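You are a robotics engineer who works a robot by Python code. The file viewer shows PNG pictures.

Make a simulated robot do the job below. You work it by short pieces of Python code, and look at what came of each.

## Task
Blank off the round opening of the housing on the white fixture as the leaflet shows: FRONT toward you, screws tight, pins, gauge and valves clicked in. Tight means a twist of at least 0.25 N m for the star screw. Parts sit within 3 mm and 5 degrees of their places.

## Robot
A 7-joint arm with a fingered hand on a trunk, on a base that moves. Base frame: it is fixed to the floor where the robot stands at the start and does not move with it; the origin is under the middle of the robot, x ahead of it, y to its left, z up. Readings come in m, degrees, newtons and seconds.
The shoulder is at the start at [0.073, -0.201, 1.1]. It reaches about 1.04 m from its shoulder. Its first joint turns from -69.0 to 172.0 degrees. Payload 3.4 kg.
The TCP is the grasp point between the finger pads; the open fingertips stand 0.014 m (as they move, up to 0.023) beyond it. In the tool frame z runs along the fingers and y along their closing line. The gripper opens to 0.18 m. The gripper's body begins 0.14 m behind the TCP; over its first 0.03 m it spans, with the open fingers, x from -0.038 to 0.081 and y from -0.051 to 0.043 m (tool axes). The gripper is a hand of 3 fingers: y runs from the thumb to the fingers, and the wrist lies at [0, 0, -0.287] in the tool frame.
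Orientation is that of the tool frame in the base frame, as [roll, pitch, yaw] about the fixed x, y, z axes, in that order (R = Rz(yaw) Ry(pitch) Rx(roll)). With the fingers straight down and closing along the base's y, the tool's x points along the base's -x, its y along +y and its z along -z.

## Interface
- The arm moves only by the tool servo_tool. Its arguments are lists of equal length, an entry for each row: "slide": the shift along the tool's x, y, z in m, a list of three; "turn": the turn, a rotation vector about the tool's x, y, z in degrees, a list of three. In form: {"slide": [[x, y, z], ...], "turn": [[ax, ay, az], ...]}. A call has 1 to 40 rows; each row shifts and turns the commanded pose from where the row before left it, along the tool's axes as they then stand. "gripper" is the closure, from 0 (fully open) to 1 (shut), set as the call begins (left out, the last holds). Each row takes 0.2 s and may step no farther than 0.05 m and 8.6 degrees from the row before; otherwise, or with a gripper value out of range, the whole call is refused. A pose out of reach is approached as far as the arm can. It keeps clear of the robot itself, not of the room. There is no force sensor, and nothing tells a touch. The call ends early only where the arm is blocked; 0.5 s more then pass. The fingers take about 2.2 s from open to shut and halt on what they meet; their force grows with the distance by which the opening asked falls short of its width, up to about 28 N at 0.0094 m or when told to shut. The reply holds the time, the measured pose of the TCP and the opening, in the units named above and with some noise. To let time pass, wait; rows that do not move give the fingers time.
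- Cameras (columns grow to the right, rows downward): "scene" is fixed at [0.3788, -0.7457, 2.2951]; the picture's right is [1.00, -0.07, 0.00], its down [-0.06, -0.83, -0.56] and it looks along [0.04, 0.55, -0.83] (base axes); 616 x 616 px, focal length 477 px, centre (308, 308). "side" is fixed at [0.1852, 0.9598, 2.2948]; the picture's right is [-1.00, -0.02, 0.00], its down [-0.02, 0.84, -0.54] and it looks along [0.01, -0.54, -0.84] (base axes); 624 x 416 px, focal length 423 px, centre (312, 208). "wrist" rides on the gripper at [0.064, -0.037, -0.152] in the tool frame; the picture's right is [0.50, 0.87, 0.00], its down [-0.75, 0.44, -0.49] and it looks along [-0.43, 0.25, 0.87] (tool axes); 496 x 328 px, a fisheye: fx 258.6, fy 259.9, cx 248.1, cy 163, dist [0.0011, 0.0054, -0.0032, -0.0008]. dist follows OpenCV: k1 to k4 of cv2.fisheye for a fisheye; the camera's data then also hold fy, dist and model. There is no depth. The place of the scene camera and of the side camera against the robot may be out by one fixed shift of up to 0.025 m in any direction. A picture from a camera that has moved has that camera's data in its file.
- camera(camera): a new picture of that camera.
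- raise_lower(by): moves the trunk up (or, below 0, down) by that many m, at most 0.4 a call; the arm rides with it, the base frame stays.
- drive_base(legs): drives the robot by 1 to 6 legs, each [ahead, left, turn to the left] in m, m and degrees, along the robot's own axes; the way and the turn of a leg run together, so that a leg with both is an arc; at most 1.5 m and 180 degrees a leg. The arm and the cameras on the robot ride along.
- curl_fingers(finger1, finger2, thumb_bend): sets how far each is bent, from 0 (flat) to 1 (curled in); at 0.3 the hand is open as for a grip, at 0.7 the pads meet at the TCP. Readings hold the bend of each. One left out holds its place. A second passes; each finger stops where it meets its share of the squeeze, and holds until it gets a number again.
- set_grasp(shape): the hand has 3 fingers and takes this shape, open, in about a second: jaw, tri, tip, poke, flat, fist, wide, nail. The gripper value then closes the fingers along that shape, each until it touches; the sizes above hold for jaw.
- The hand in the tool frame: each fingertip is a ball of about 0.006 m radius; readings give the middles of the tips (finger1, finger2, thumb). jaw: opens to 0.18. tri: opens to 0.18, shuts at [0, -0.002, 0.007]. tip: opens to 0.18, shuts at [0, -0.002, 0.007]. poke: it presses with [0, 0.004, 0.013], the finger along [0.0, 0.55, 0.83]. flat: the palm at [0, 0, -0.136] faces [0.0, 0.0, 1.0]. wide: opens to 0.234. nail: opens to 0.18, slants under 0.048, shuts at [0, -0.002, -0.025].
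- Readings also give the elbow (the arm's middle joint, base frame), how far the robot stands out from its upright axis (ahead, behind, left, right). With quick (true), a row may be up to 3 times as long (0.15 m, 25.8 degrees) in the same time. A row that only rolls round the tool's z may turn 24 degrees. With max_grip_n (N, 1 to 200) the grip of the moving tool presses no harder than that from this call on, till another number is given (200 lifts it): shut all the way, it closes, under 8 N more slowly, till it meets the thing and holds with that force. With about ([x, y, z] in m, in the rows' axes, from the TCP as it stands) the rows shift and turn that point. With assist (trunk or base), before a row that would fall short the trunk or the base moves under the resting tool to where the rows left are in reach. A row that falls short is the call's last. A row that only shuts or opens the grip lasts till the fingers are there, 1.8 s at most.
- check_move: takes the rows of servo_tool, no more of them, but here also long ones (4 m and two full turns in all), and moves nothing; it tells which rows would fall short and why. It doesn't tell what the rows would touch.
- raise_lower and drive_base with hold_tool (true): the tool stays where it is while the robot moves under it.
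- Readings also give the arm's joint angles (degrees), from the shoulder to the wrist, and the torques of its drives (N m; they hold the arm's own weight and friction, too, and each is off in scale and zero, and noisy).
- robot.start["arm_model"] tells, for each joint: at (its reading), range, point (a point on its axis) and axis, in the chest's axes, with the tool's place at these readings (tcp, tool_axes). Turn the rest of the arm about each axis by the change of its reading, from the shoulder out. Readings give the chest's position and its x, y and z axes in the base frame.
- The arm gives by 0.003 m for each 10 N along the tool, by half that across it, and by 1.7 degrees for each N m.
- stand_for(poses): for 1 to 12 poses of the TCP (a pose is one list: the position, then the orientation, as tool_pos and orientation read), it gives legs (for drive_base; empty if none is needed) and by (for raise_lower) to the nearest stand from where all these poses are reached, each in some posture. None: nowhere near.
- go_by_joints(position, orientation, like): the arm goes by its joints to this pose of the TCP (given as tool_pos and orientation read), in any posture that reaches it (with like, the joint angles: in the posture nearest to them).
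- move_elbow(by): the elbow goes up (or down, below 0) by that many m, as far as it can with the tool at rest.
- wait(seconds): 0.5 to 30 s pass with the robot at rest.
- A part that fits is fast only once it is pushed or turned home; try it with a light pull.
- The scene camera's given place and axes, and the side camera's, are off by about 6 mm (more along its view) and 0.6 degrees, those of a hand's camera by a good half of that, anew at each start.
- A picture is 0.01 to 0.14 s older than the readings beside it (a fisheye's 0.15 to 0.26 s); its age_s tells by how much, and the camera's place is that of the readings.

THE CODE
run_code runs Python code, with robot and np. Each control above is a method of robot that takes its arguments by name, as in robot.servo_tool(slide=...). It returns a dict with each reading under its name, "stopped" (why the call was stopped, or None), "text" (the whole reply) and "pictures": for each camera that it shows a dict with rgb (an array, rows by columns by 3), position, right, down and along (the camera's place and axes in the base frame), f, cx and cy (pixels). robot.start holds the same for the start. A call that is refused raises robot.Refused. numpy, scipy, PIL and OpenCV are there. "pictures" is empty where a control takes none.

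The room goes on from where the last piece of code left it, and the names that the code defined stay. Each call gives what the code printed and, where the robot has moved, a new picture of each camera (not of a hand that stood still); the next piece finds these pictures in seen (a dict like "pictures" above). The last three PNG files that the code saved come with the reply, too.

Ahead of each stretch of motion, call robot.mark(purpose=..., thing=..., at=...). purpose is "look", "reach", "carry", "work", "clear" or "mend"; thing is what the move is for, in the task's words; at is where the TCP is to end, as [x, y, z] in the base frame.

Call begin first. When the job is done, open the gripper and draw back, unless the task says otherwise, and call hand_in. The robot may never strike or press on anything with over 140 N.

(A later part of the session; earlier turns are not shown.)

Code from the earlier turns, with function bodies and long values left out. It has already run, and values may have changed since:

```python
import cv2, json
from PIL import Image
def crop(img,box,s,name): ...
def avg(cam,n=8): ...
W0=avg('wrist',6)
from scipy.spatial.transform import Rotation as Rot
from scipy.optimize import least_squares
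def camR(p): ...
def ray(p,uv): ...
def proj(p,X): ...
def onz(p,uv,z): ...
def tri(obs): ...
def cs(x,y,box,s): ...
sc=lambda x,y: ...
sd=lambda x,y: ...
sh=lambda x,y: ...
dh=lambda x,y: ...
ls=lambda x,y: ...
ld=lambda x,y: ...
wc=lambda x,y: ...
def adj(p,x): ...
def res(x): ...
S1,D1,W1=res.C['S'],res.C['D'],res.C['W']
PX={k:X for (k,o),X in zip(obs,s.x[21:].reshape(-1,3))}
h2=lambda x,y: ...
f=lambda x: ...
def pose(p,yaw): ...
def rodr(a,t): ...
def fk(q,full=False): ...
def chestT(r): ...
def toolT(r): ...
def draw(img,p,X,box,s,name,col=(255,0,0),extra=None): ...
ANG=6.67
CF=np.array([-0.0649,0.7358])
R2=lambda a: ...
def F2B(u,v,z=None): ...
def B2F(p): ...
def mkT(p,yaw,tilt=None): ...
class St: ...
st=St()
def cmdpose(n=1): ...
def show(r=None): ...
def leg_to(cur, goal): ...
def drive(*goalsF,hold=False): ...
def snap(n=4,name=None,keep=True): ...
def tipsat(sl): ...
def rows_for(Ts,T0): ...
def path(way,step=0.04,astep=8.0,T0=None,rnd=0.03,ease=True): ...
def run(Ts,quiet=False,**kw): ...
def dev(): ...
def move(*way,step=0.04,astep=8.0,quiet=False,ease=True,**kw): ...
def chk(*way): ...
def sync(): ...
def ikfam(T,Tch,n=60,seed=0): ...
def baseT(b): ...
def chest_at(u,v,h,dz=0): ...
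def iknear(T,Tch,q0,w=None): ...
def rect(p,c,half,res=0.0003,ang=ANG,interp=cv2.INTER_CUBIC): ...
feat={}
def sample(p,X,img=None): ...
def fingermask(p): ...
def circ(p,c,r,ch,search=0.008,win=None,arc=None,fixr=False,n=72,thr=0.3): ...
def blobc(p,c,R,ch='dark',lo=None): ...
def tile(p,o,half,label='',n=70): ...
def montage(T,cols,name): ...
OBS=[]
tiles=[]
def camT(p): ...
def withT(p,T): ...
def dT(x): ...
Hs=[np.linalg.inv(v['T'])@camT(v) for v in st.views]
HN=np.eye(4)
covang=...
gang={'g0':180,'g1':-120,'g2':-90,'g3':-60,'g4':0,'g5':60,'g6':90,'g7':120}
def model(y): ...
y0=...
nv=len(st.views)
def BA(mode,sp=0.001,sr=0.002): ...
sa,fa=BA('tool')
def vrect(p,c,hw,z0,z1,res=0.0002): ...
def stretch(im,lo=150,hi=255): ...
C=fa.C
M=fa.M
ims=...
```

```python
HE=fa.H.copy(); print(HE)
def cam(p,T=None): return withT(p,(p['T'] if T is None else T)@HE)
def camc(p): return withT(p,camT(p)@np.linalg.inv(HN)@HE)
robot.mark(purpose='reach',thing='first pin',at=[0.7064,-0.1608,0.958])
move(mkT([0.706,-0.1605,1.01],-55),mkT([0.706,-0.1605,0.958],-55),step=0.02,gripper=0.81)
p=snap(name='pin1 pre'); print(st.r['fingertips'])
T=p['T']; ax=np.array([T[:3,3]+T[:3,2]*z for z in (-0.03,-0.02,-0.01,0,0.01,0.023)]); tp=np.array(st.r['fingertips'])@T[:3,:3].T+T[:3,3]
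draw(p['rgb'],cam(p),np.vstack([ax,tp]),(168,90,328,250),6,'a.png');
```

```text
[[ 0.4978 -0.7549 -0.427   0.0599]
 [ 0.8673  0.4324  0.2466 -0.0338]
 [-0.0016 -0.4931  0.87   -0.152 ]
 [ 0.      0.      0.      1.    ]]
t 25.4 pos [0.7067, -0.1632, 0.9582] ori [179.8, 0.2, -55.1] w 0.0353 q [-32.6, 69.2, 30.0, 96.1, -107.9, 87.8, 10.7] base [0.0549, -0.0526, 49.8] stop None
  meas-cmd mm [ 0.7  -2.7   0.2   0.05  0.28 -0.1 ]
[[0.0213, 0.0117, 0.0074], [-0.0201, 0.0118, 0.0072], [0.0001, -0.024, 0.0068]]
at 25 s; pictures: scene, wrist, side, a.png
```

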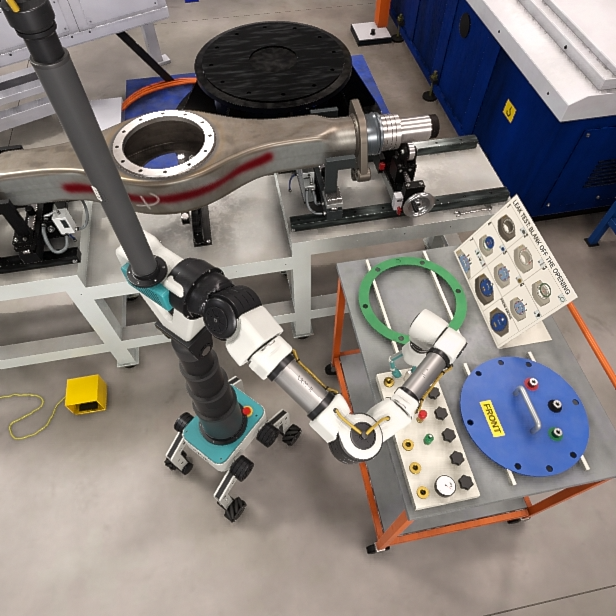

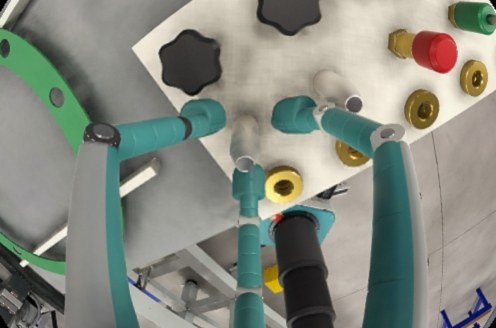

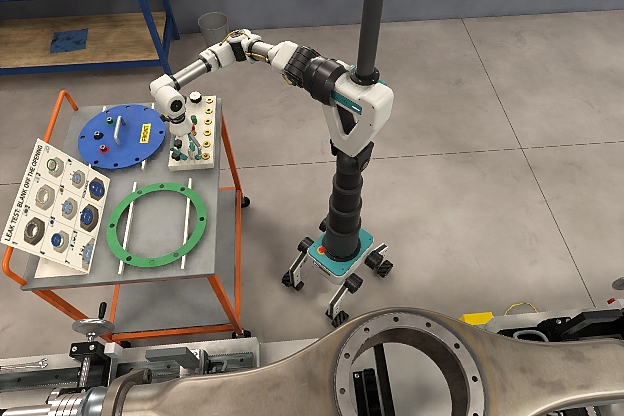

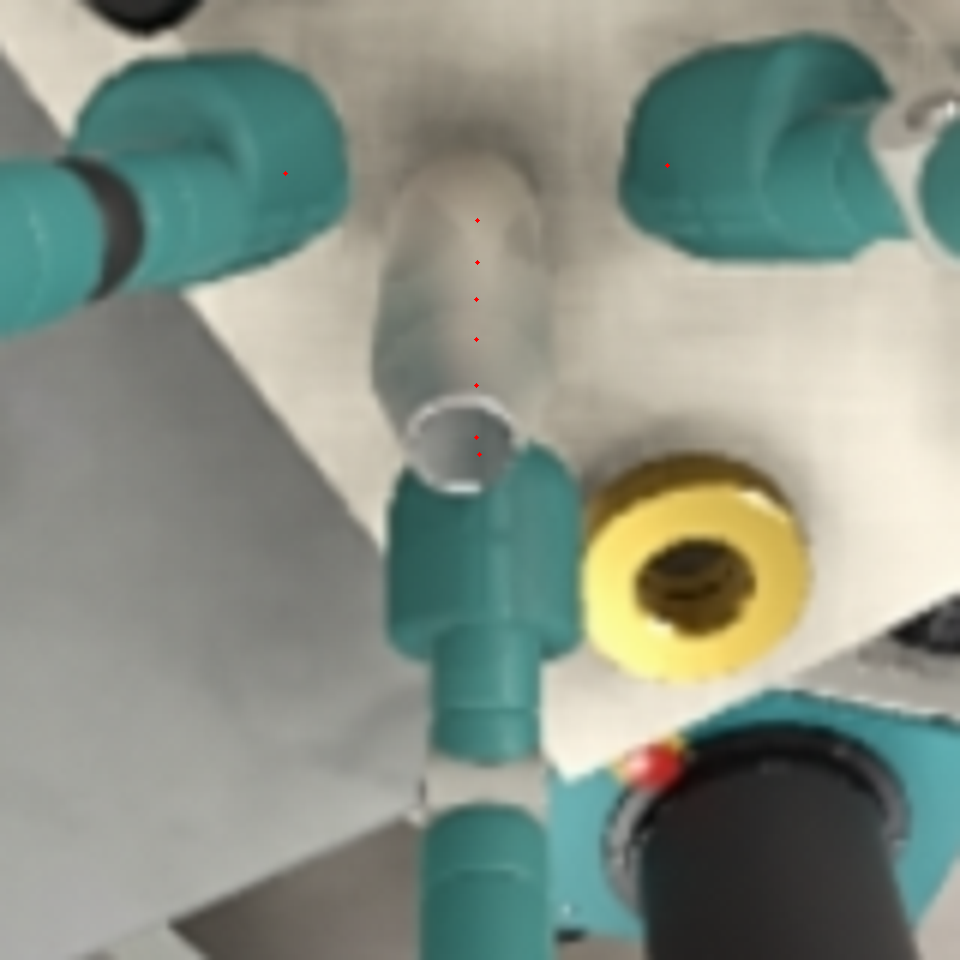

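```python
HE[:3,3]=[0.0595,-0.0345,-0.152]
def shift(d,**kw):
    T=st.T.copy(); T[:3,3]+=np.array(d,float); return move(T,**kw)
def hold(n=1,**kw): return run([st.T.copy()]*n,**kw)
shift([0.0006,0.002,0],gripper=0.86)
p=snap(name='pin1 pre2'); a=draw(p['rgb'],cam(p),None,(188,90,308,210),5,None)
hold(1,gripper=1.0,max_grip_n=200); print(st.r['text'])
p=snap(name='pin1 grip'); b=draw(p['rgb'],cam(p),None,(188,90,308,210),5,None)
Image.fromarray(np.hstack([a,b])).save('a.png')
```

```text
t 26.3 pos [0.7067, -0.1608, 0.9586] ori [179.8, 0.2, -55.1] w 0.0233 q [-32.3, 69.5, 29.5, 96.2, -107.8, 87.7, 11.0] base [0.0549, -0.0526, 49.8] stop None
  meas-cmd mm [ 0.1  -2.3   0.6   0.05  0.28 -0.1 ]
t 27.7 pos [0.7069, -0.1602, 0.9579] ori [179.6, 0.1, -55.2] w 0.0178 q [-32.1, 69.6, 29.3, 96.1, -107.7, 87.6, 11.0] base [0.0549, -0.0526, 49.8] stop None
  meas-cmd mm [ 0.3  -1.7  -0.1  -0.15  0.39 -0.2 ]
time_s: 27.7
tool_pos: [0.7069, -0.1602, 0.9579]
orientation: [179.6, 0.1, -55.2]
grip_width: 0.0178
shape: jaw
bend: [0.67, 0.68, 0.66]
fingertips: [[0.0116, 0.0081, 0.0064], [-0.0093, 0.0058, 0.0064], [-0.0004, -0.011, 0.0065]]
joint angles: [-32.1, 69.6, 29.3, 96.1, -107.7, 87.6, 11.0]
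joint torques: [7.17, 27.44, 10.48, 1.28, 0.49, -0.15, -0.01]
elbow: [0.4822, -0.4368, 1.275]
joints allow a turn about the tool's z of: [180.0, -180.0]
trunk travel left (down, up): [-0.497, 0.045]
robot x, y, heading: [0.0549, -0.0526, 49.8]
stands out: [0.406, 0.281, 0.269, 0.679]
chest position: [0.0671, -0.0605, 1.392]
chest axes: [[0.6437, 0.7653, -0.0023], [-0.7652, 0.6437, 0.0065], [0.0065, -0.0024, 1.0]]
at 28 s; pictures: scene, wrist, side, a.png
```

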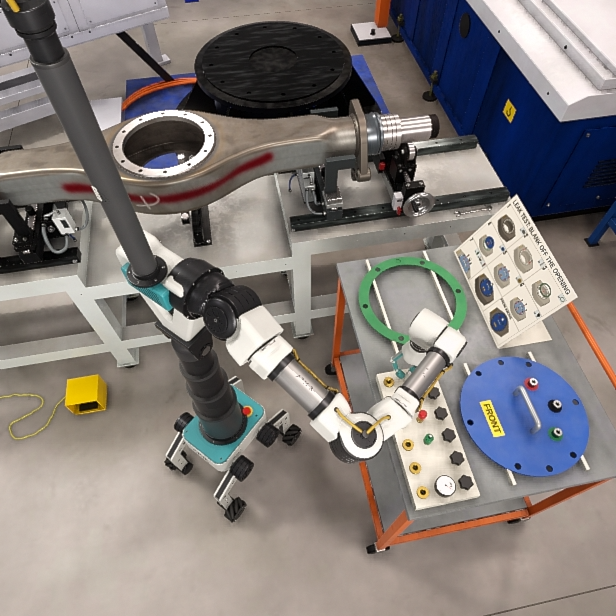

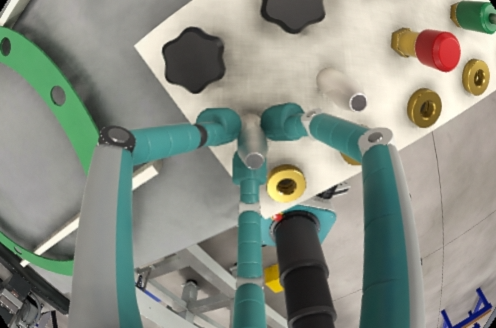

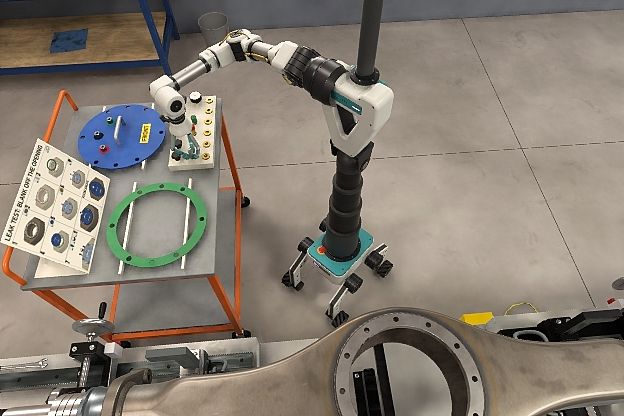

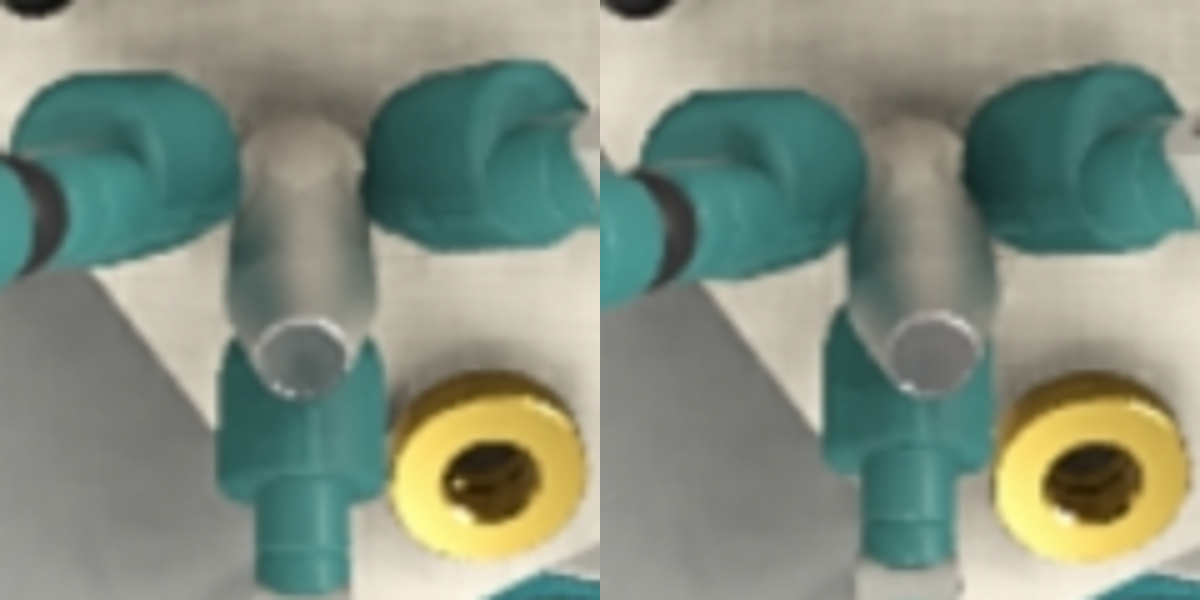

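```python
robot.mark(purpose='carry',thing='first pin',at=list(F2B(0.1675,0,1.19)))
shift([0,0,0.07],step=0.015); print(st.r['fingertips'])
p=snap(name='pin1 lifted'); b=draw(p['rgb'],cam(p),None,(188,70,308,190),8,'a.png')
S=avg('scene',4); D=avg('side',4)
c=np.array(st.r['tool_pos']); u=proj(S1,c)[0].astype(int); a=draw(S['rgb'],S1,None,(u[0]-25,u[1]-25,u[0]+25,u[1]+35),10,None)
u=proj(D1,c)[0].astype(int); b=draw(D['rgb'],D1,None,(u[0]-25,u[1]-25,u[0]+25,u[1]+35),10,None); Image.fromarray(np.hstack([a,b])).save('b.png')
```

```text
t 29.4 pos [0.7068, -0.1595, 1.0274] ori [179.8, 0.2, -55.2] w 0.018 q [-33.5, 70.6, 39.3, 99.2, -105.4, 96.6, 11.7] base [0.0549, -0.0526, 49.8] stop None
  meas-cmd mm [ 0.2  -1.   -0.6   0.05  0.28 -0.2 ]
[[0.0116, 0.0081, 0.0064], [-0.0083, 0.006, 0.0064], [-0.0001, -0.0112, 0.0051]]
at 29 s; pictures: scene, wrist, side, a.png, b.png
```

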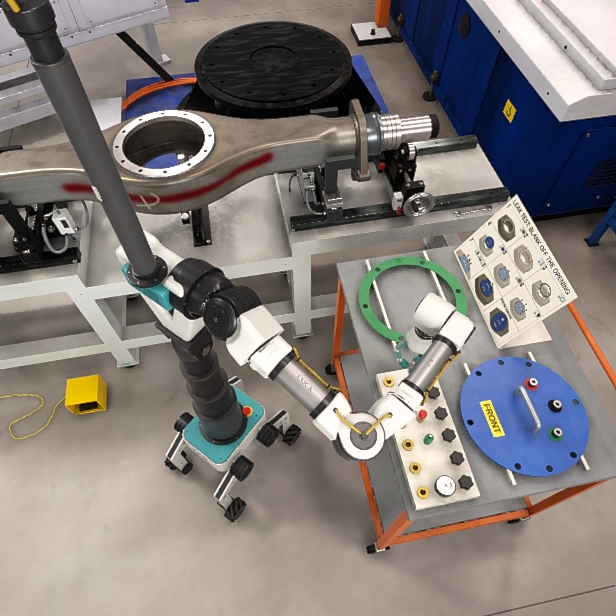

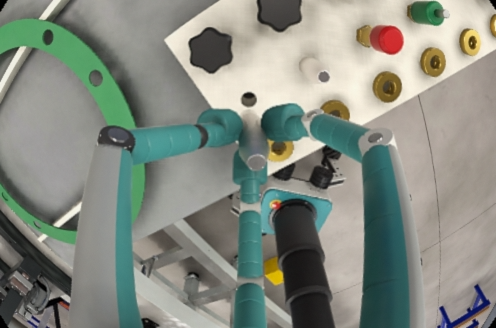

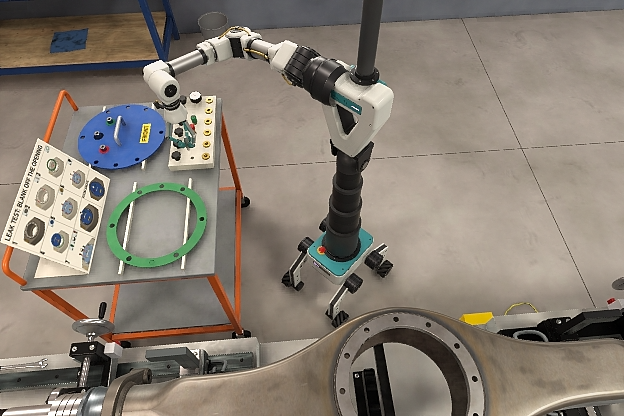

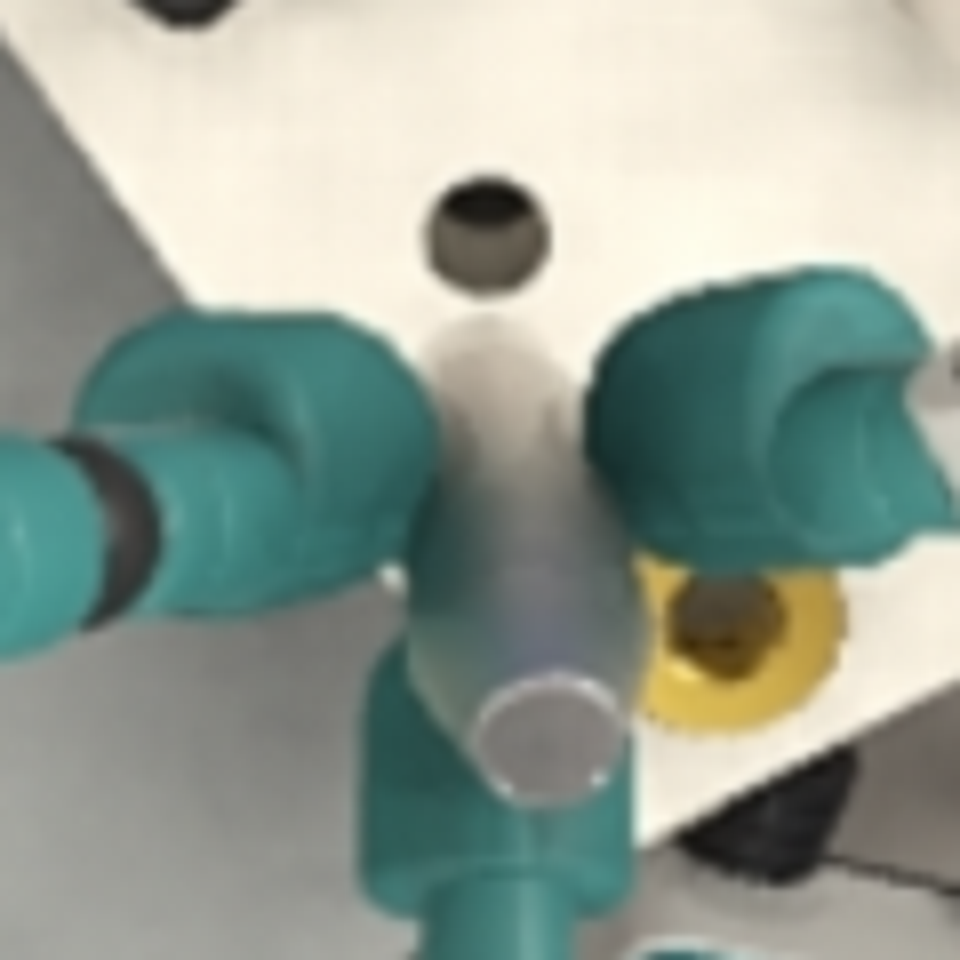

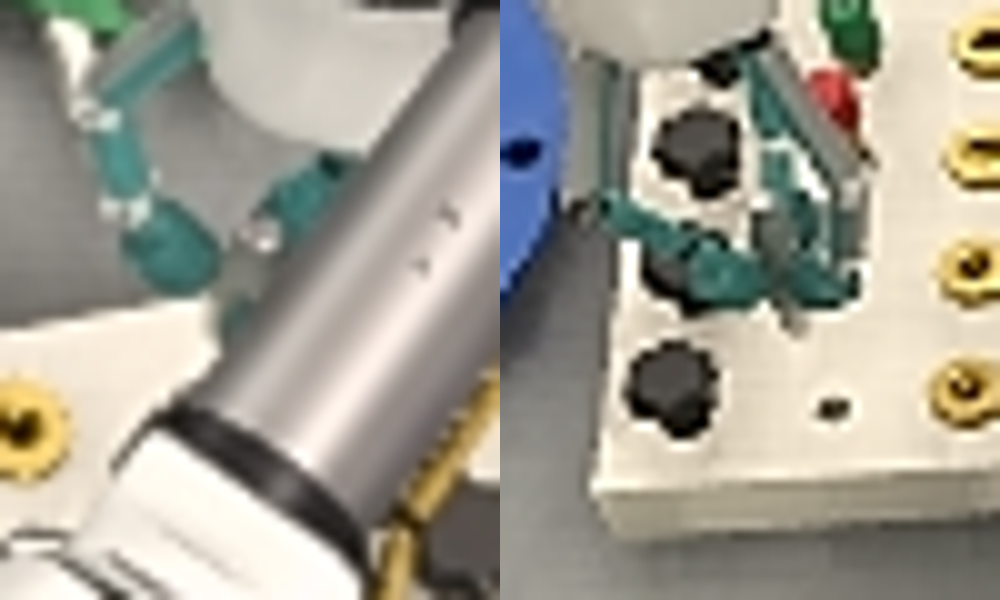

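```python
def simq(Ts,q=None,Tch=None):
    q=np.array(st.r['joint angles']) if q is None else q; Tch=chestT(st.r) if Tch is None else Tch; out=[]
    off=np.linalg.inv(toolT(st.r))@chestT(st.r)@fk(st.r['joint angles'])
    for T in Ts:
        q,e=iknear(T@off,Tch,q); el=(Tch@np.r_[fk(q,True)[1][3],1])[:3]; out.append(np.r_[q,e,B2F(el)])
    return np.array(out)
def rob(x,y,z,b=None):
    b=st.r['robot x, y, heading'] if b is None else b
    return np.r_[np.array(b[:2])+R2(b[2])@[x,y],z]
way=[mkT(rob(0.52,-0.36,1.11),-45),mkT(rob(0.57,-0.22,1.29),-30)]
Ts_=path(way); print(np.round(simq(Ts_),2)); chk(*Ts_); print(B2F(way[0][:3,3]),B2F(way[1][:3,3]))
```

```text
[[ -32.28   72.81   36.82   99.9  -104.09   95.54   13.64    0.      0.42   -1.23    1.3 ]
 [ -30.65   80.19   30.35  100.34  -98.77   90.77   18.23    0.      0.45   -1.22    1.33]
 [ -33.89   90.03   27.14  100.27  -91.55   83.29   22.03    0.      0.47   -1.2     1.39]
 [ -38.88   98.63   27.77   99.77  -85.57   77.62   24.42    0.      0.49   -1.17    1.43]
 [ -43.12  105.67   29.69   98.75  -80.96   74.14   25.94    0.      0.51   -1.13    1.46]
 [ -46.57  111.79   31.95   97.18  -77.11   72.03   26.89    0.      0.52   -1.1     1.48]
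 [ -49.45  117.38   34.28   95.06  -73.71   70.85   27.36    0.      0.53   -1.07    1.5 ]
 [ -51.93  122.62   36.57   92.38  -70.61   70.33   27.39    0.      0.54   -1.03    1.51]
 [ -51.39  125.79   38.46   91.41  -68.32   72.17   26.73    0.      0.54   -1.02    1.52]
 [ -50.35  128.65   40.35   90.43  -66.08   74.49   25.73    0.      0.54   -1.      1.54]
 [ -49.49  131.64   42.29   88.89  -63.77   76.83   24.47    0.      0.53   -0.98    1.55]
 [ -48.8   134.78   44.23   86.78  -61.44   79.22   22.97    0.      0.53   -0.97    1.56]
 [ -48.25  138.05   46.13   84.08  -59.15   81.69   21.22    0.      0.52   -0.95    1.58]
 [ -47.83  141.47   47.97   80.77  -56.93   84.28   19.22    0.      0.52   -0.93    1.59]
 [ -47.69  142.88   48.68   79.27  -56.07   85.36   18.35    0.      0.52   -0.92    1.59]]
every row is in reach
fingertips at the last pose, as now bent (base frame): [[0.597, 0.228, 1.283], [0.581, 0.24, 1.283], [0.596, 0.25, 1.284]]
[ 0.653  -0.7042  1.11  ] [ 0.5938 -0.5679  1.29  ]
at 29 s; pictures: scene, wrist, side
```

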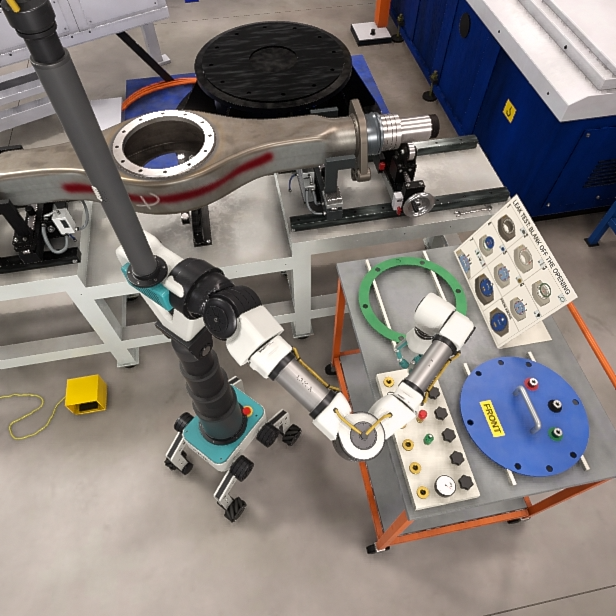

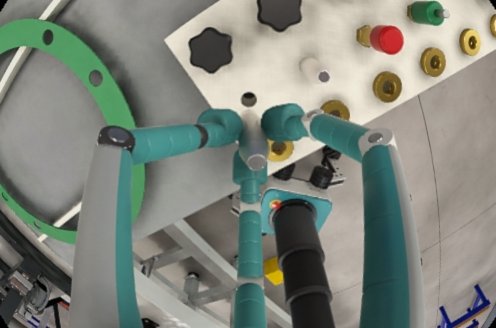

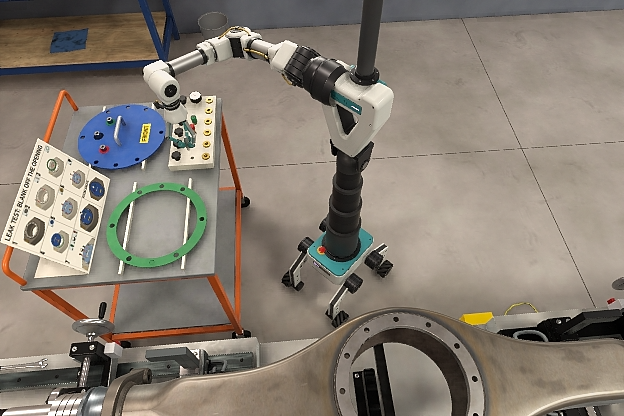

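```python
Tch=chestT(st.r); Tcar=mkT(rob(0.52,-0.33,1.28),-40)
o=ikfam(Tcar,Tch,30); print(np.round(o,2))
T1=st.T.copy(); T1[2,3]=1.10; qs=simq(path([T1]))[-1,:7]; print(qs)
for like in ([85,55,-75,85,-100,100,10],[100,52,-90,85,-90,90,10]):
    q2,e=iknear(Tcar,Tch,like); print(np.round(q2,1),e)
    for a in np.linspace(0,1,9):
        T=Tch@fk(qs+(q2-qs)*a); print('   ',B2F(T[:3,3]),np.round(np.degrees(np.arccos(-T[2,2])),1))
```

```text
[[  93.37   58.67  -66.94  108.02  100.27 -114.05 -128.24    0.61   -0.2     1.42]
 [  93.78   56.89  -68.55   85.34  -89.99  114.75   28.71    0.61   -0.19    1.42]
 [  94.16   56.97  -69.13   85.34  -89.74  114.51   28.71    0.61   -0.19    1.42]
 [  99.34   57.84  -76.88   85.36  -86.59  111.37   28.6     0.61   -0.2     1.44]
 [ 116.     58.22 -101.22   85.61  -77.37  102.04   27.26    0.6    -0.21    1.49]
 [ -57.11  122.69   68.62   85.78  -73.45   98.12   26.24    0.59   -0.22    1.51]
 [ -41.58  127.84   44.09   86.6   -62.57   87.84   22.19    0.57   -0.22    1.57]
 [ -39.21  129.22   39.94   86.81  -60.37   85.92   21.18    0.56   -0.22    1.58]
 [ -36.25  131.29   34.49   87.13  -57.26   83.29   19.65    0.56   -0.21    1.59]
 [ -34.49  132.76   31.04   87.37  -55.13   81.57   18.54    0.55   -0.21    1.6 ]
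 [ -33.57  133.61   29.18   87.51  -53.93   80.62   17.88    0.55   -0.21    1.61]
 [ -29.52  138.4    20.06   88.35  -47.35   75.79   14.08    0.53   -0.2     1.63]
 [ -28.14  140.57   16.46   88.76  -44.41   73.83   12.25    0.52   -0.2     1.64]
 [ 138.88  -22.92  139.13   89.01 -137.06  -72.85  141.34    0.29    0.11    1.65]
 [ -26.91  142.9    12.9    89.22  -41.27   71.87   10.22    0.51   -0.19    1.65]
 [ -26.17  140.94   27.71  105.34  132.03  -72.13 -147.33    0.51   -0.2     1.66]
 [ 150.8    -9.73  143.59  102.21   27.65   61.22  -43.91    0.33    0.02    1.71]]
[ -31.8712   72.9445   46.6679  100.5002 -102.5449  105.5317   12.5839]
[ 94.7  57.1 -69.9  85.3 -89.4 114.2  28.7] 0.0006098768114315458
code25:8: RuntimeWarning: invalid value encountered in arccos
  T=Tch@fk(qs+(q2-qs)*a); print('   ',B2F(T[:3,3]),np.round(np.degrees(np.arccos(-T[2,2])),1))
    [ 0.6582 -0.9781  1.1044] nan
    [ 0.6501 -0.9355  1.0941] 5.5
    [ 0.643  -0.8853  1.0935] 10.3
    [ 0.6365 -0.8328  1.1037] 13.5
    [ 0.6306 -0.783   1.1242] 14.9
    [ 0.6261 -0.7404  1.1536] 14.0
    [ 0.6241 -0.7081  1.19  ] 11.1
    [ 0.626  -0.6883  1.2322] 6.2
    [ 0.6325 -0.6823  1.28  ] nan
[107.6  58.5 -89.   85.4 -82.  106.7  28.1] 0.0005733543001459033
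    [ 0.6582 -0.9781  1.1044] nan
    [ 0.6476 -0.925   1.0917] 6.5
    [ 0.6375 -0.8656  1.0913] 11.9
    [ 0.6276 -0.8067  1.1034] 15.3
    [ 0.6187 -0.7545  1.126 ] 16.4
    [ 0.6127 -0.7136  1.1564] 15.1
    [ 0.6119 -0.687   1.1924] 11.5
    [ 0.6184 -0.6762  1.2334] 6.3
    [ 0.6325 -0.6823  1.28  ] nan
at 29 s; pictures: none, as the robot has not moved
```

```python
robot.mark(purpose='carry',thing='first pin',at=list(F2B(0.1675,0,1.19)))
r=robot.go_by_joints(position=list(map(float,Tcar[:3,3])),orientation=[180,0,-40],like=[104,58,-84,85.4,-84,108,28]); st.r=r; print(r['text'])
assert r['stopped'] is None and r['joint angles'][1]<90
drive((-0.10,-0.645,100)); print(sync()); show(); print(B2F(st.r['tool_pos']),st.r['stands out'])
p=snap(name='flange0'); draw(p['rgb'],cam(p),None,(0,0,496,328),3,'a.png');
```

```text
time_s: 35.8
tool_pos: [0.6434, 0.1308, 1.2809]
orientation: [179.9, 0.2, -39.9]
grip_width: 0.018
shape: jaw
bend: [0.67, 0.69, 0.66]
fingertips: [[0.0116, 0.0081, 0.0064], [-0.0083, 0.006, 0.0064], [-0.0001, -0.0112, 0.0051]]
joint angles: [106.1, 58.7, -85.6, 86.3, -82.8, 108.6, 28.8]
joint torques: [22.25, -7.63, 11.04, -0.55, 0.63, 0.03, 0.05]
elbow: [0.6047, -0.2014, 1.4539]
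trunk travel left (down, up): [-0.497, 0.045]
robot x, y, heading: [0.0549, -0.0526, 49.8]
stands out: [0.604, 0.28, 0.269, 0.592]
chest position: [0.0662, -0.0559, 1.3892]
chest axes: [[0.6437, 0.7653, -0.0042], [-0.7653, 0.6437, 0.0054], [0.0068, -0.0003, 1.0]]
base F [-0.0979 -0.6501] 99.63 None
[ 0.23 -0.36 -0.21 -0.05  0.09  0.05]
t 39.2 pos [0.0826, 0.6696, 1.2796] ori [179.9, 0.1, 16.6] w 0.0177 q [106.1, 58.7, -85.6, 86.3, -82.8, 108.6, 28.9] base [-0.0866, 0.0787, 106.3] stop None
[ 0.1388 -0.0829  1.2796] [0.604, 0.281, 0.261, 0.592]
at 39 s; pictures: scene, wrist, side, a.png
```

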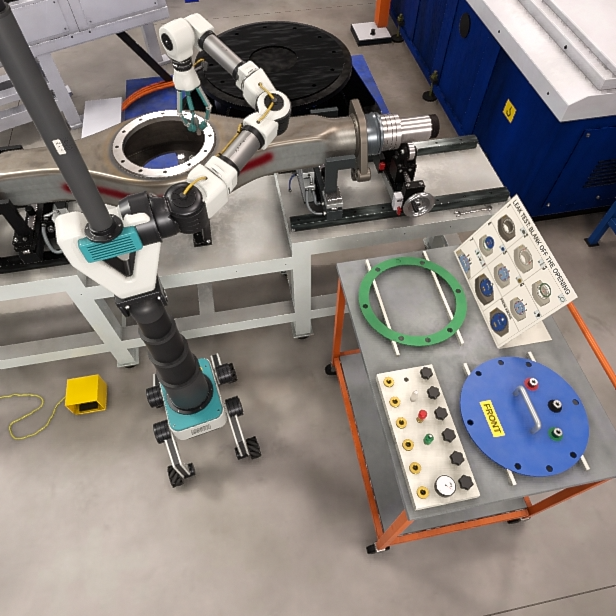

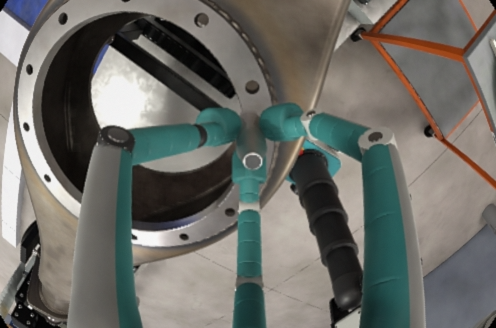

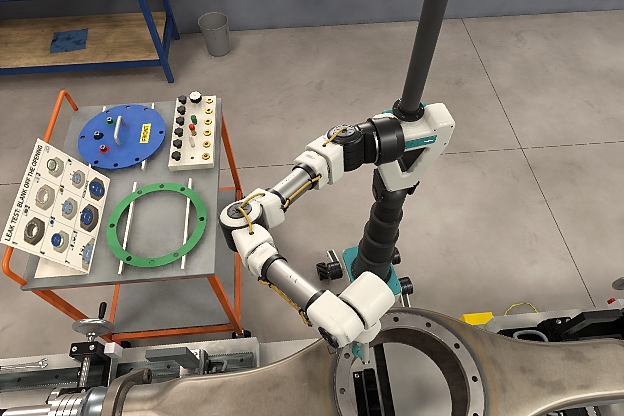

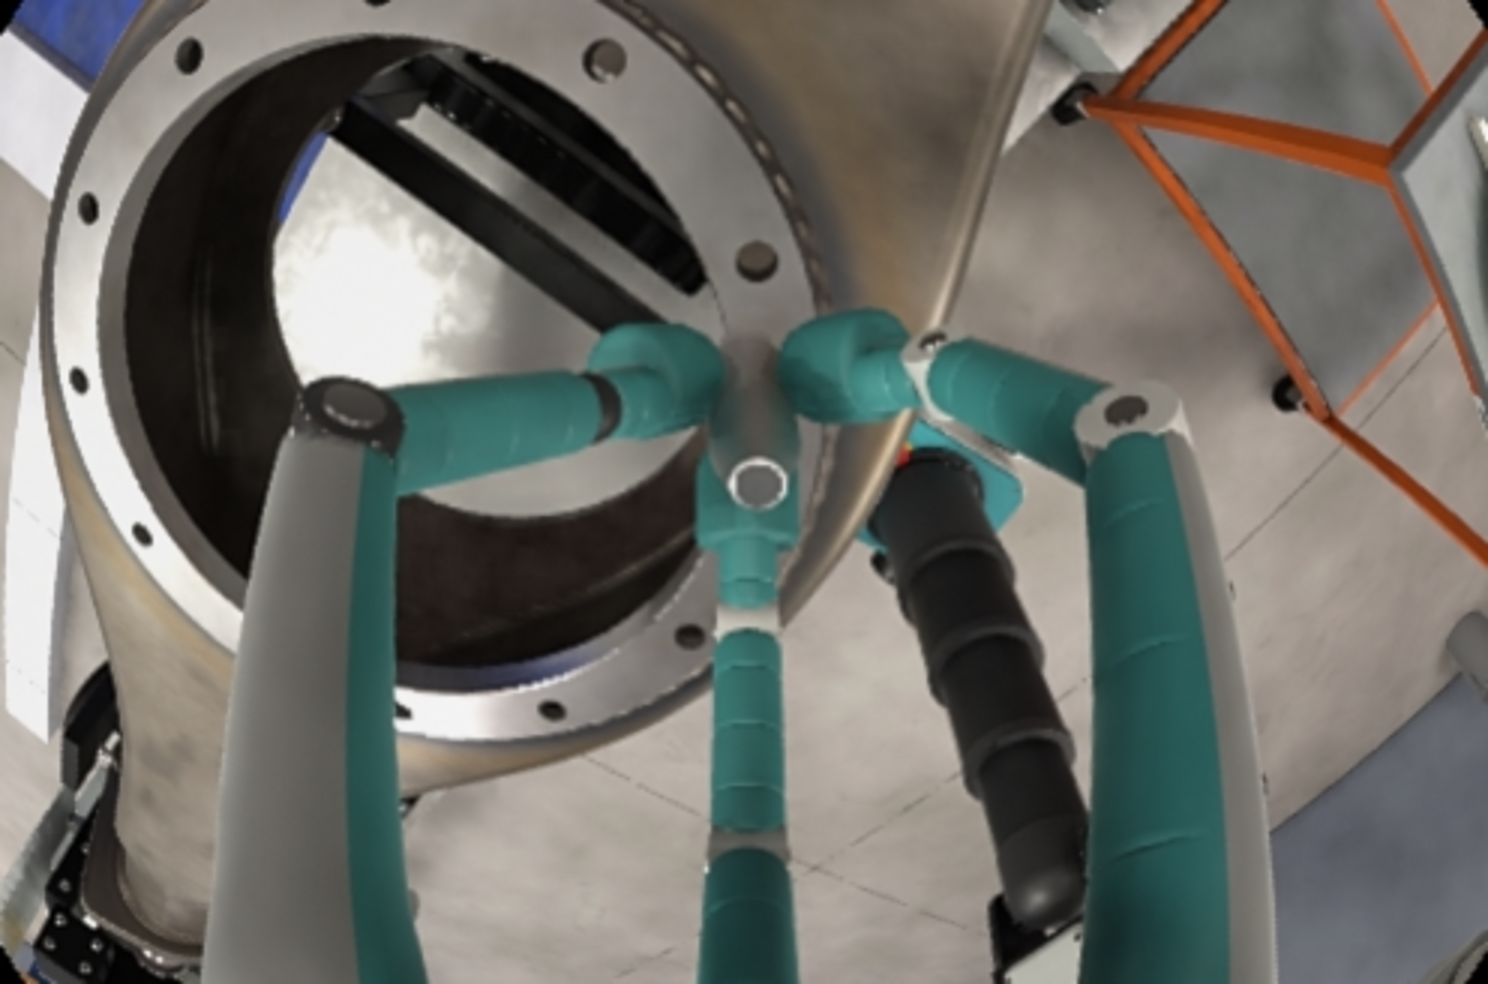

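```python
RB=0.168
FL=dict(c=np.r_[CF+[0.004,0.002],1.167],a=ANG)
def hole(k,FLx=None):
    f_=FLx or FL; return f_['c']+np.r_[R2(f_['a']+30*k)@[RB,0],0]
def fitring(p,F0,ks,r,ch,search=0.008,name='a.png',free_tilt=False,minfrac=0.6,maxrms=0.5,extra=[],verbose=True):
    ob=[];tl=[]
    for k in ks:
        X=hole(k,F0); uv=proj(p,X)[0]
        if not(6<uv[0]<490 and 6<uv[1]<322): continue
        o=circ(p,X,r,ch,search,thr=0.2)
        if o and o['frac']>minfrac and o['rms']<maxrms and abs(o['r']-r)<0.25*r:
            ob.append((k,o['uv'])); tl.append(tile(p,o,r*2,'%d %.1f'%(k,o['r']*2000),n=55))
    def pts_(x):
        Rt=Rot.from_rotvec([x[4],x[5],0]).as_matrix() if free_tilt else np.eye(3)
        return np.array([x[:3]+Rt@np.r_[R2(x[3]+30*k)@[RB,0],0] for k,_ in ob])
    x0=np.r_[F0['c'],F0['a'],[0,0] if free_tilt else []]
    f=lambda x:np.r_[(proj(p,pts_(x))-np.array([u for _,u in ob])).ravel()/0.2,(x[:3]-x0[:3])/0.01,(x[3]-x0[3])/2]
    s=least_squares(f,x0,loss='soft_l1',x_scale='jac')
    if verbose: print('ring',s.x,'res px',{k:tuple(np.round(e,1)) for (k,_),e in zip(ob,s.fun[:-4].reshape(-1,2)*.2)})
    if name and tl: montage(tl,min(len(tl),10),name)
    return dict(c=s.x[:3],a=s.x[3],ob=ob,x=s.x)
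pc=cam(p); f1=fitring(pc,FL,range(12),0.0065,'dark'); f1=fitring(pc,f1,range(12),0.0065,'dark',0.002); fitring(pc,f1,range(12),0.0065,'dark',0.002,free_tilt=True)
print(fitring(camc(p),f1,range(12),0.0065,'dark',0.004,name=None)['c'])
im=draw(p['rgb'],cam(p),None,(218,90,288,190),10,None); Image.fromarray(np.hstack([im,stretch(im,60,190)])).save('b.png')
D=avg('side',6); u=proj(D1,st.r['tool_pos'])[0].astype(int); draw(D['rgb'],D1,None,(u[0]-25,u[1]-25,u[0]+25,u[1]+25),14,'c.png');
```

```text
ring [-0.063   0.7397  1.1668  6.7062] res px {2: (np.float64(-0.1), np.float64(-0.1)), 3: (np.float64(0.0), np.float64(-0.2)), 4: (np.float64(0.1), np.float64(-0.0)), 5: (np.float64(0.1), np.float64(0.0)), 8: (np.float64(0.1), np.float64(0.2)), 9: (np.float64(-0.0), np.float64(0.1)), 11: (np.float64(-0.2), np.float64(-0.0))}
ring [-0.063   0.7397  1.1668  6.7062] res px {2: (np.float64(-0.1), np.float64(-0.1)), 3: (np.float64(0.0), np.float64(-0.2)), 4: (np.float64(0.1), np.float64(-0.0)), 5: (np.float64(0.1), np.float64(0.0)), 8: (np.float64(0.1), np.float64(0.2)), 9: (np.float64(-0.0), np.float64(0.1)), 11: (np.float64(-0.2), np.float64(-0.0))}
ring [-0.063   0.7396  1.1667  6.6659  0.002   0.0012] res px {2: (np.float64(-0.0), np.float64(-0.1)), 3: (np.float64(-0.0), np.float64(-0.1)), 4: (np.float64(0.0), np.float64(0.0)), 5: (np.float64(0.0), np.float64(0.1)), 8: (np.float64(0.1), np.float64(0.0)), 9: (np.float64(-0.0), np.float64(-0.0)), 11: (np.float64(-0.1), np.float64(0.1))}
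ring [-0.0636  0.7391  1.1652  6.601 ] res px {2: (np.float64(0.1), np.float64(-0.1)), 3: (np.float64(0.0), np.float64(-0.1)), 4: (np.float64(0.0), np.float64(0.0)), 5: (np.float64(-0.0), np.float64(0.1)), 8: (np.float64(0.1), np.float64(0.1)), 9: (np.float64(-0.1), np.float64(-0.0)), 11: (np.float64(-0.1), np.float64(0.0))}
[-0.0636  0.7391  1.1652]
at 39 s; pictures: a.png, b.png, c.png
```

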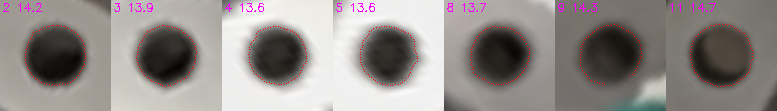

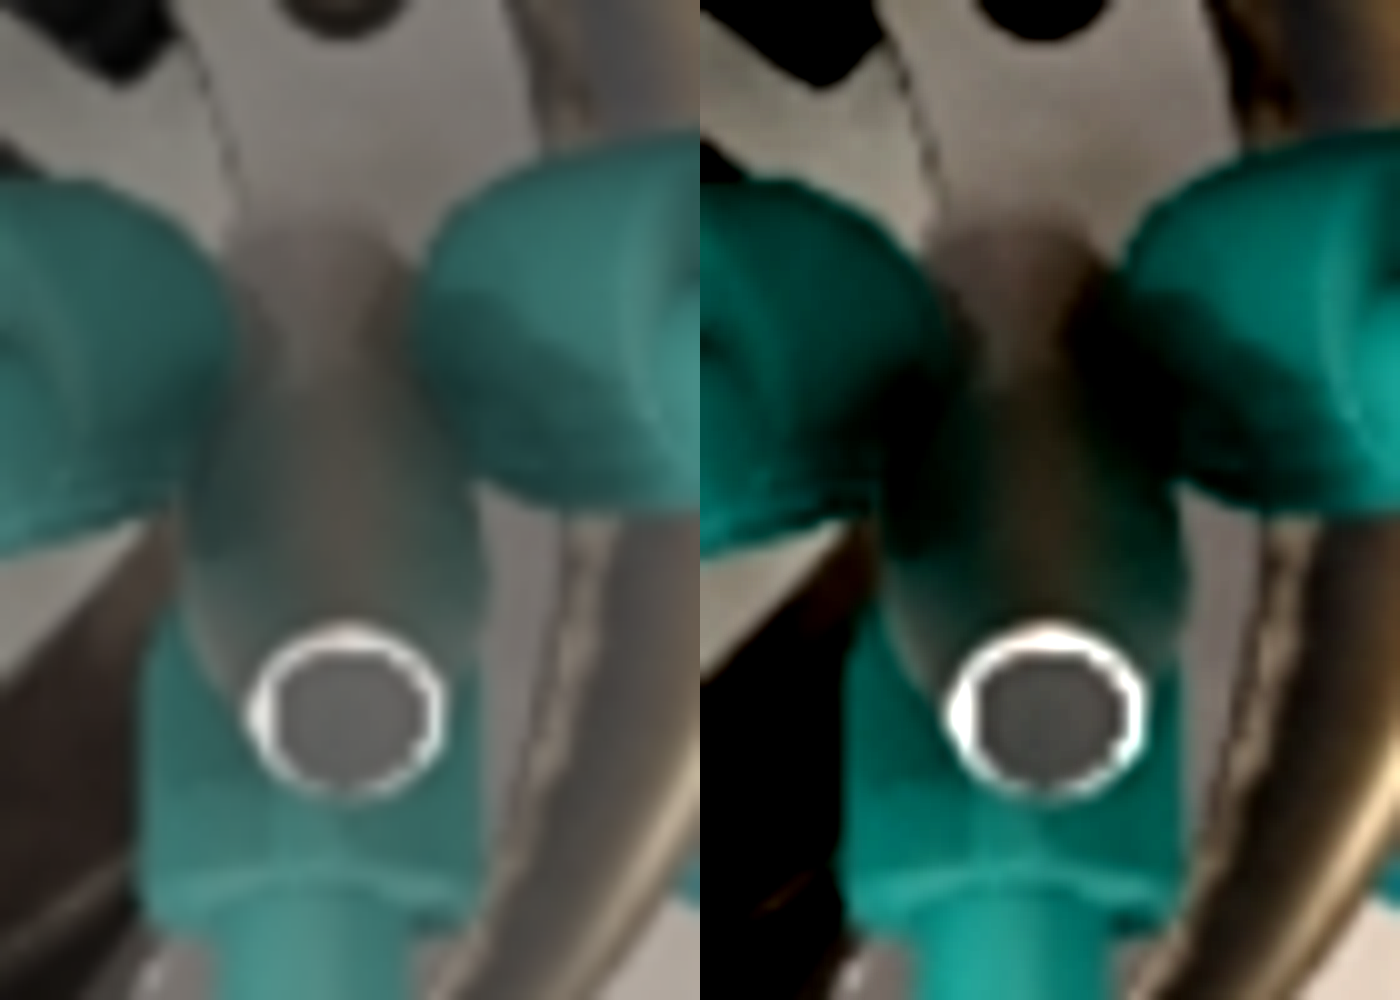

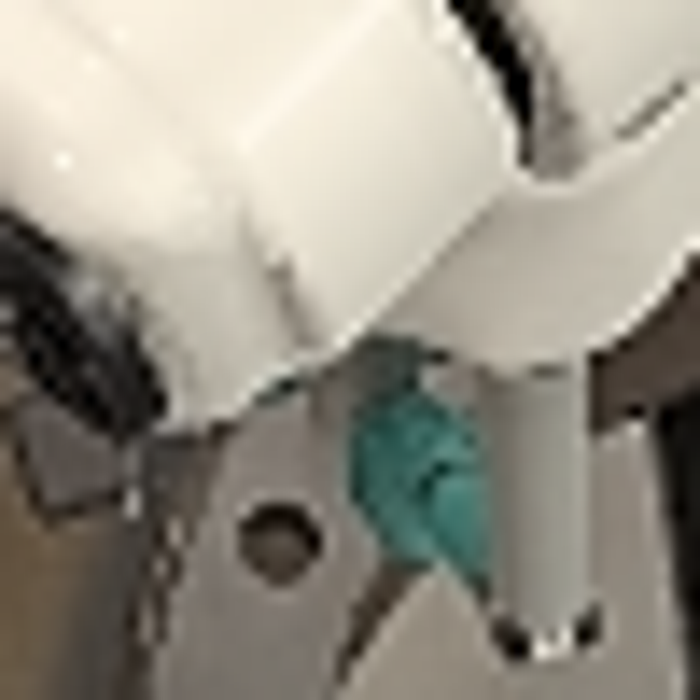

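```python
FL=dict(c=np.array([-0.0632,0.7395,1.1662]),a=6.67)
CT=withT(W0,HE)   # the camera in the tool frame
def on_tool(uv,z): return onz(CT,uv,z)[0]
ER=np.array([0.866,-0.5,0]); EL=np.array([0.5,0.866,0])
def pinpose(top_uv,apex_uv,ztop=-0.0306,zb=0.023,rb=0.0094):
    a=on_tool(top_uv,ztop); b=on_tool(apex_uv,zb)-ER*rb; d=(b-a)/np.linalg.norm(b-a); return a,b,d
a,b,d=pinpose((248.0,161.2),(247.7,112.6)); print('pre',a,b,d)
a,b,d=pinpose((252.25,160.85),(248.3,111.8)); print(a,b,d)
def aim(pt_tool,d_tool,target,yaw):
    "tool pose that puts pt_tool at target with d_tool straight down"
    R0=mkT([0,0,0],yaw)[:3,:3]; w=R0@d_tool; rv=np.cross(w,[0,0,-1]); rv=rv/max(np.linalg.norm(rv),1e-12)*np.arccos(np.clip(-w[2],-1,1))
    T=np.eye(4); T[:3,:3]=Rot.from_rotvec(rv).as_matrix()@R0; T[:3,3]=np.array(target)-T[:3,:3]@pt_tool; return T
Tg=aim(b,d,hole(0)+[0,0,0.036],20)
print(np.round(simq(path([Tg])),1)[-1])
move(Tg,step=0.03)
p=snap(name='pin1 above'); pc=cam(p); f1=fitring(pc,FL,range(12),0.007,'dark',0.004)
im=draw(p['rgb'],pc,[hole(0,f1)],(218,85,288,185),10,None); Image.fromarray(np.hstack([im,stretch(im,40,190)])).save('b.png')
```

```text
pre [ 0.0009 -0.0007 -0.0306] [ 0.0008 -0.0008  0.023 ] [-0.0016 -0.0017  1.    ]
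[ 0.0022  0.0012 -0.0306] [ 0.0015 -0.0007  0.023 ] [-0.0126 -0.0353  0.9993]
[101.5  51.9 -89.   67.  -88.1 104.   11.7   0.    0.3  -0.3   1.4]
t 40.8 pos [0.1018, 0.7598, 1.2262] ori [178.1, -0.7, 19.8] w 0.0177 q [101.0, 51.9, -88.0, 67.0, -88.6, 104.3, 11.9] base [-0.0866, 0.0787, 106.3] stop None
  meas-cmd mm [-0.14  1.3   1.01  0.11  0.06 -0.21]
ring [-0.0621  0.742   1.1666  6.6733] res px {1: (np.float64(-0.2), np.float64(-0.0)), 2: (np.float64(0.0), np.float64(-0.1)), 3: (np.float64(0.2), np.float64(-0.2)), 4: (np.float64(0.2), np.float64(-0.1)), 5: (np.float64(0.1), np.float64(-0.1)), 7: (np.float64(0.1), np.float64(0.2)), 8: (np.float64(0.1), np.float64(0.3)), 10: (np.float64(-0.0), np.float64(0.4)), 11: (np.float64(-0.2), np.float64(0.0))}
at 41 s; pictures: scene, wrist, side, a.png, b.png
```

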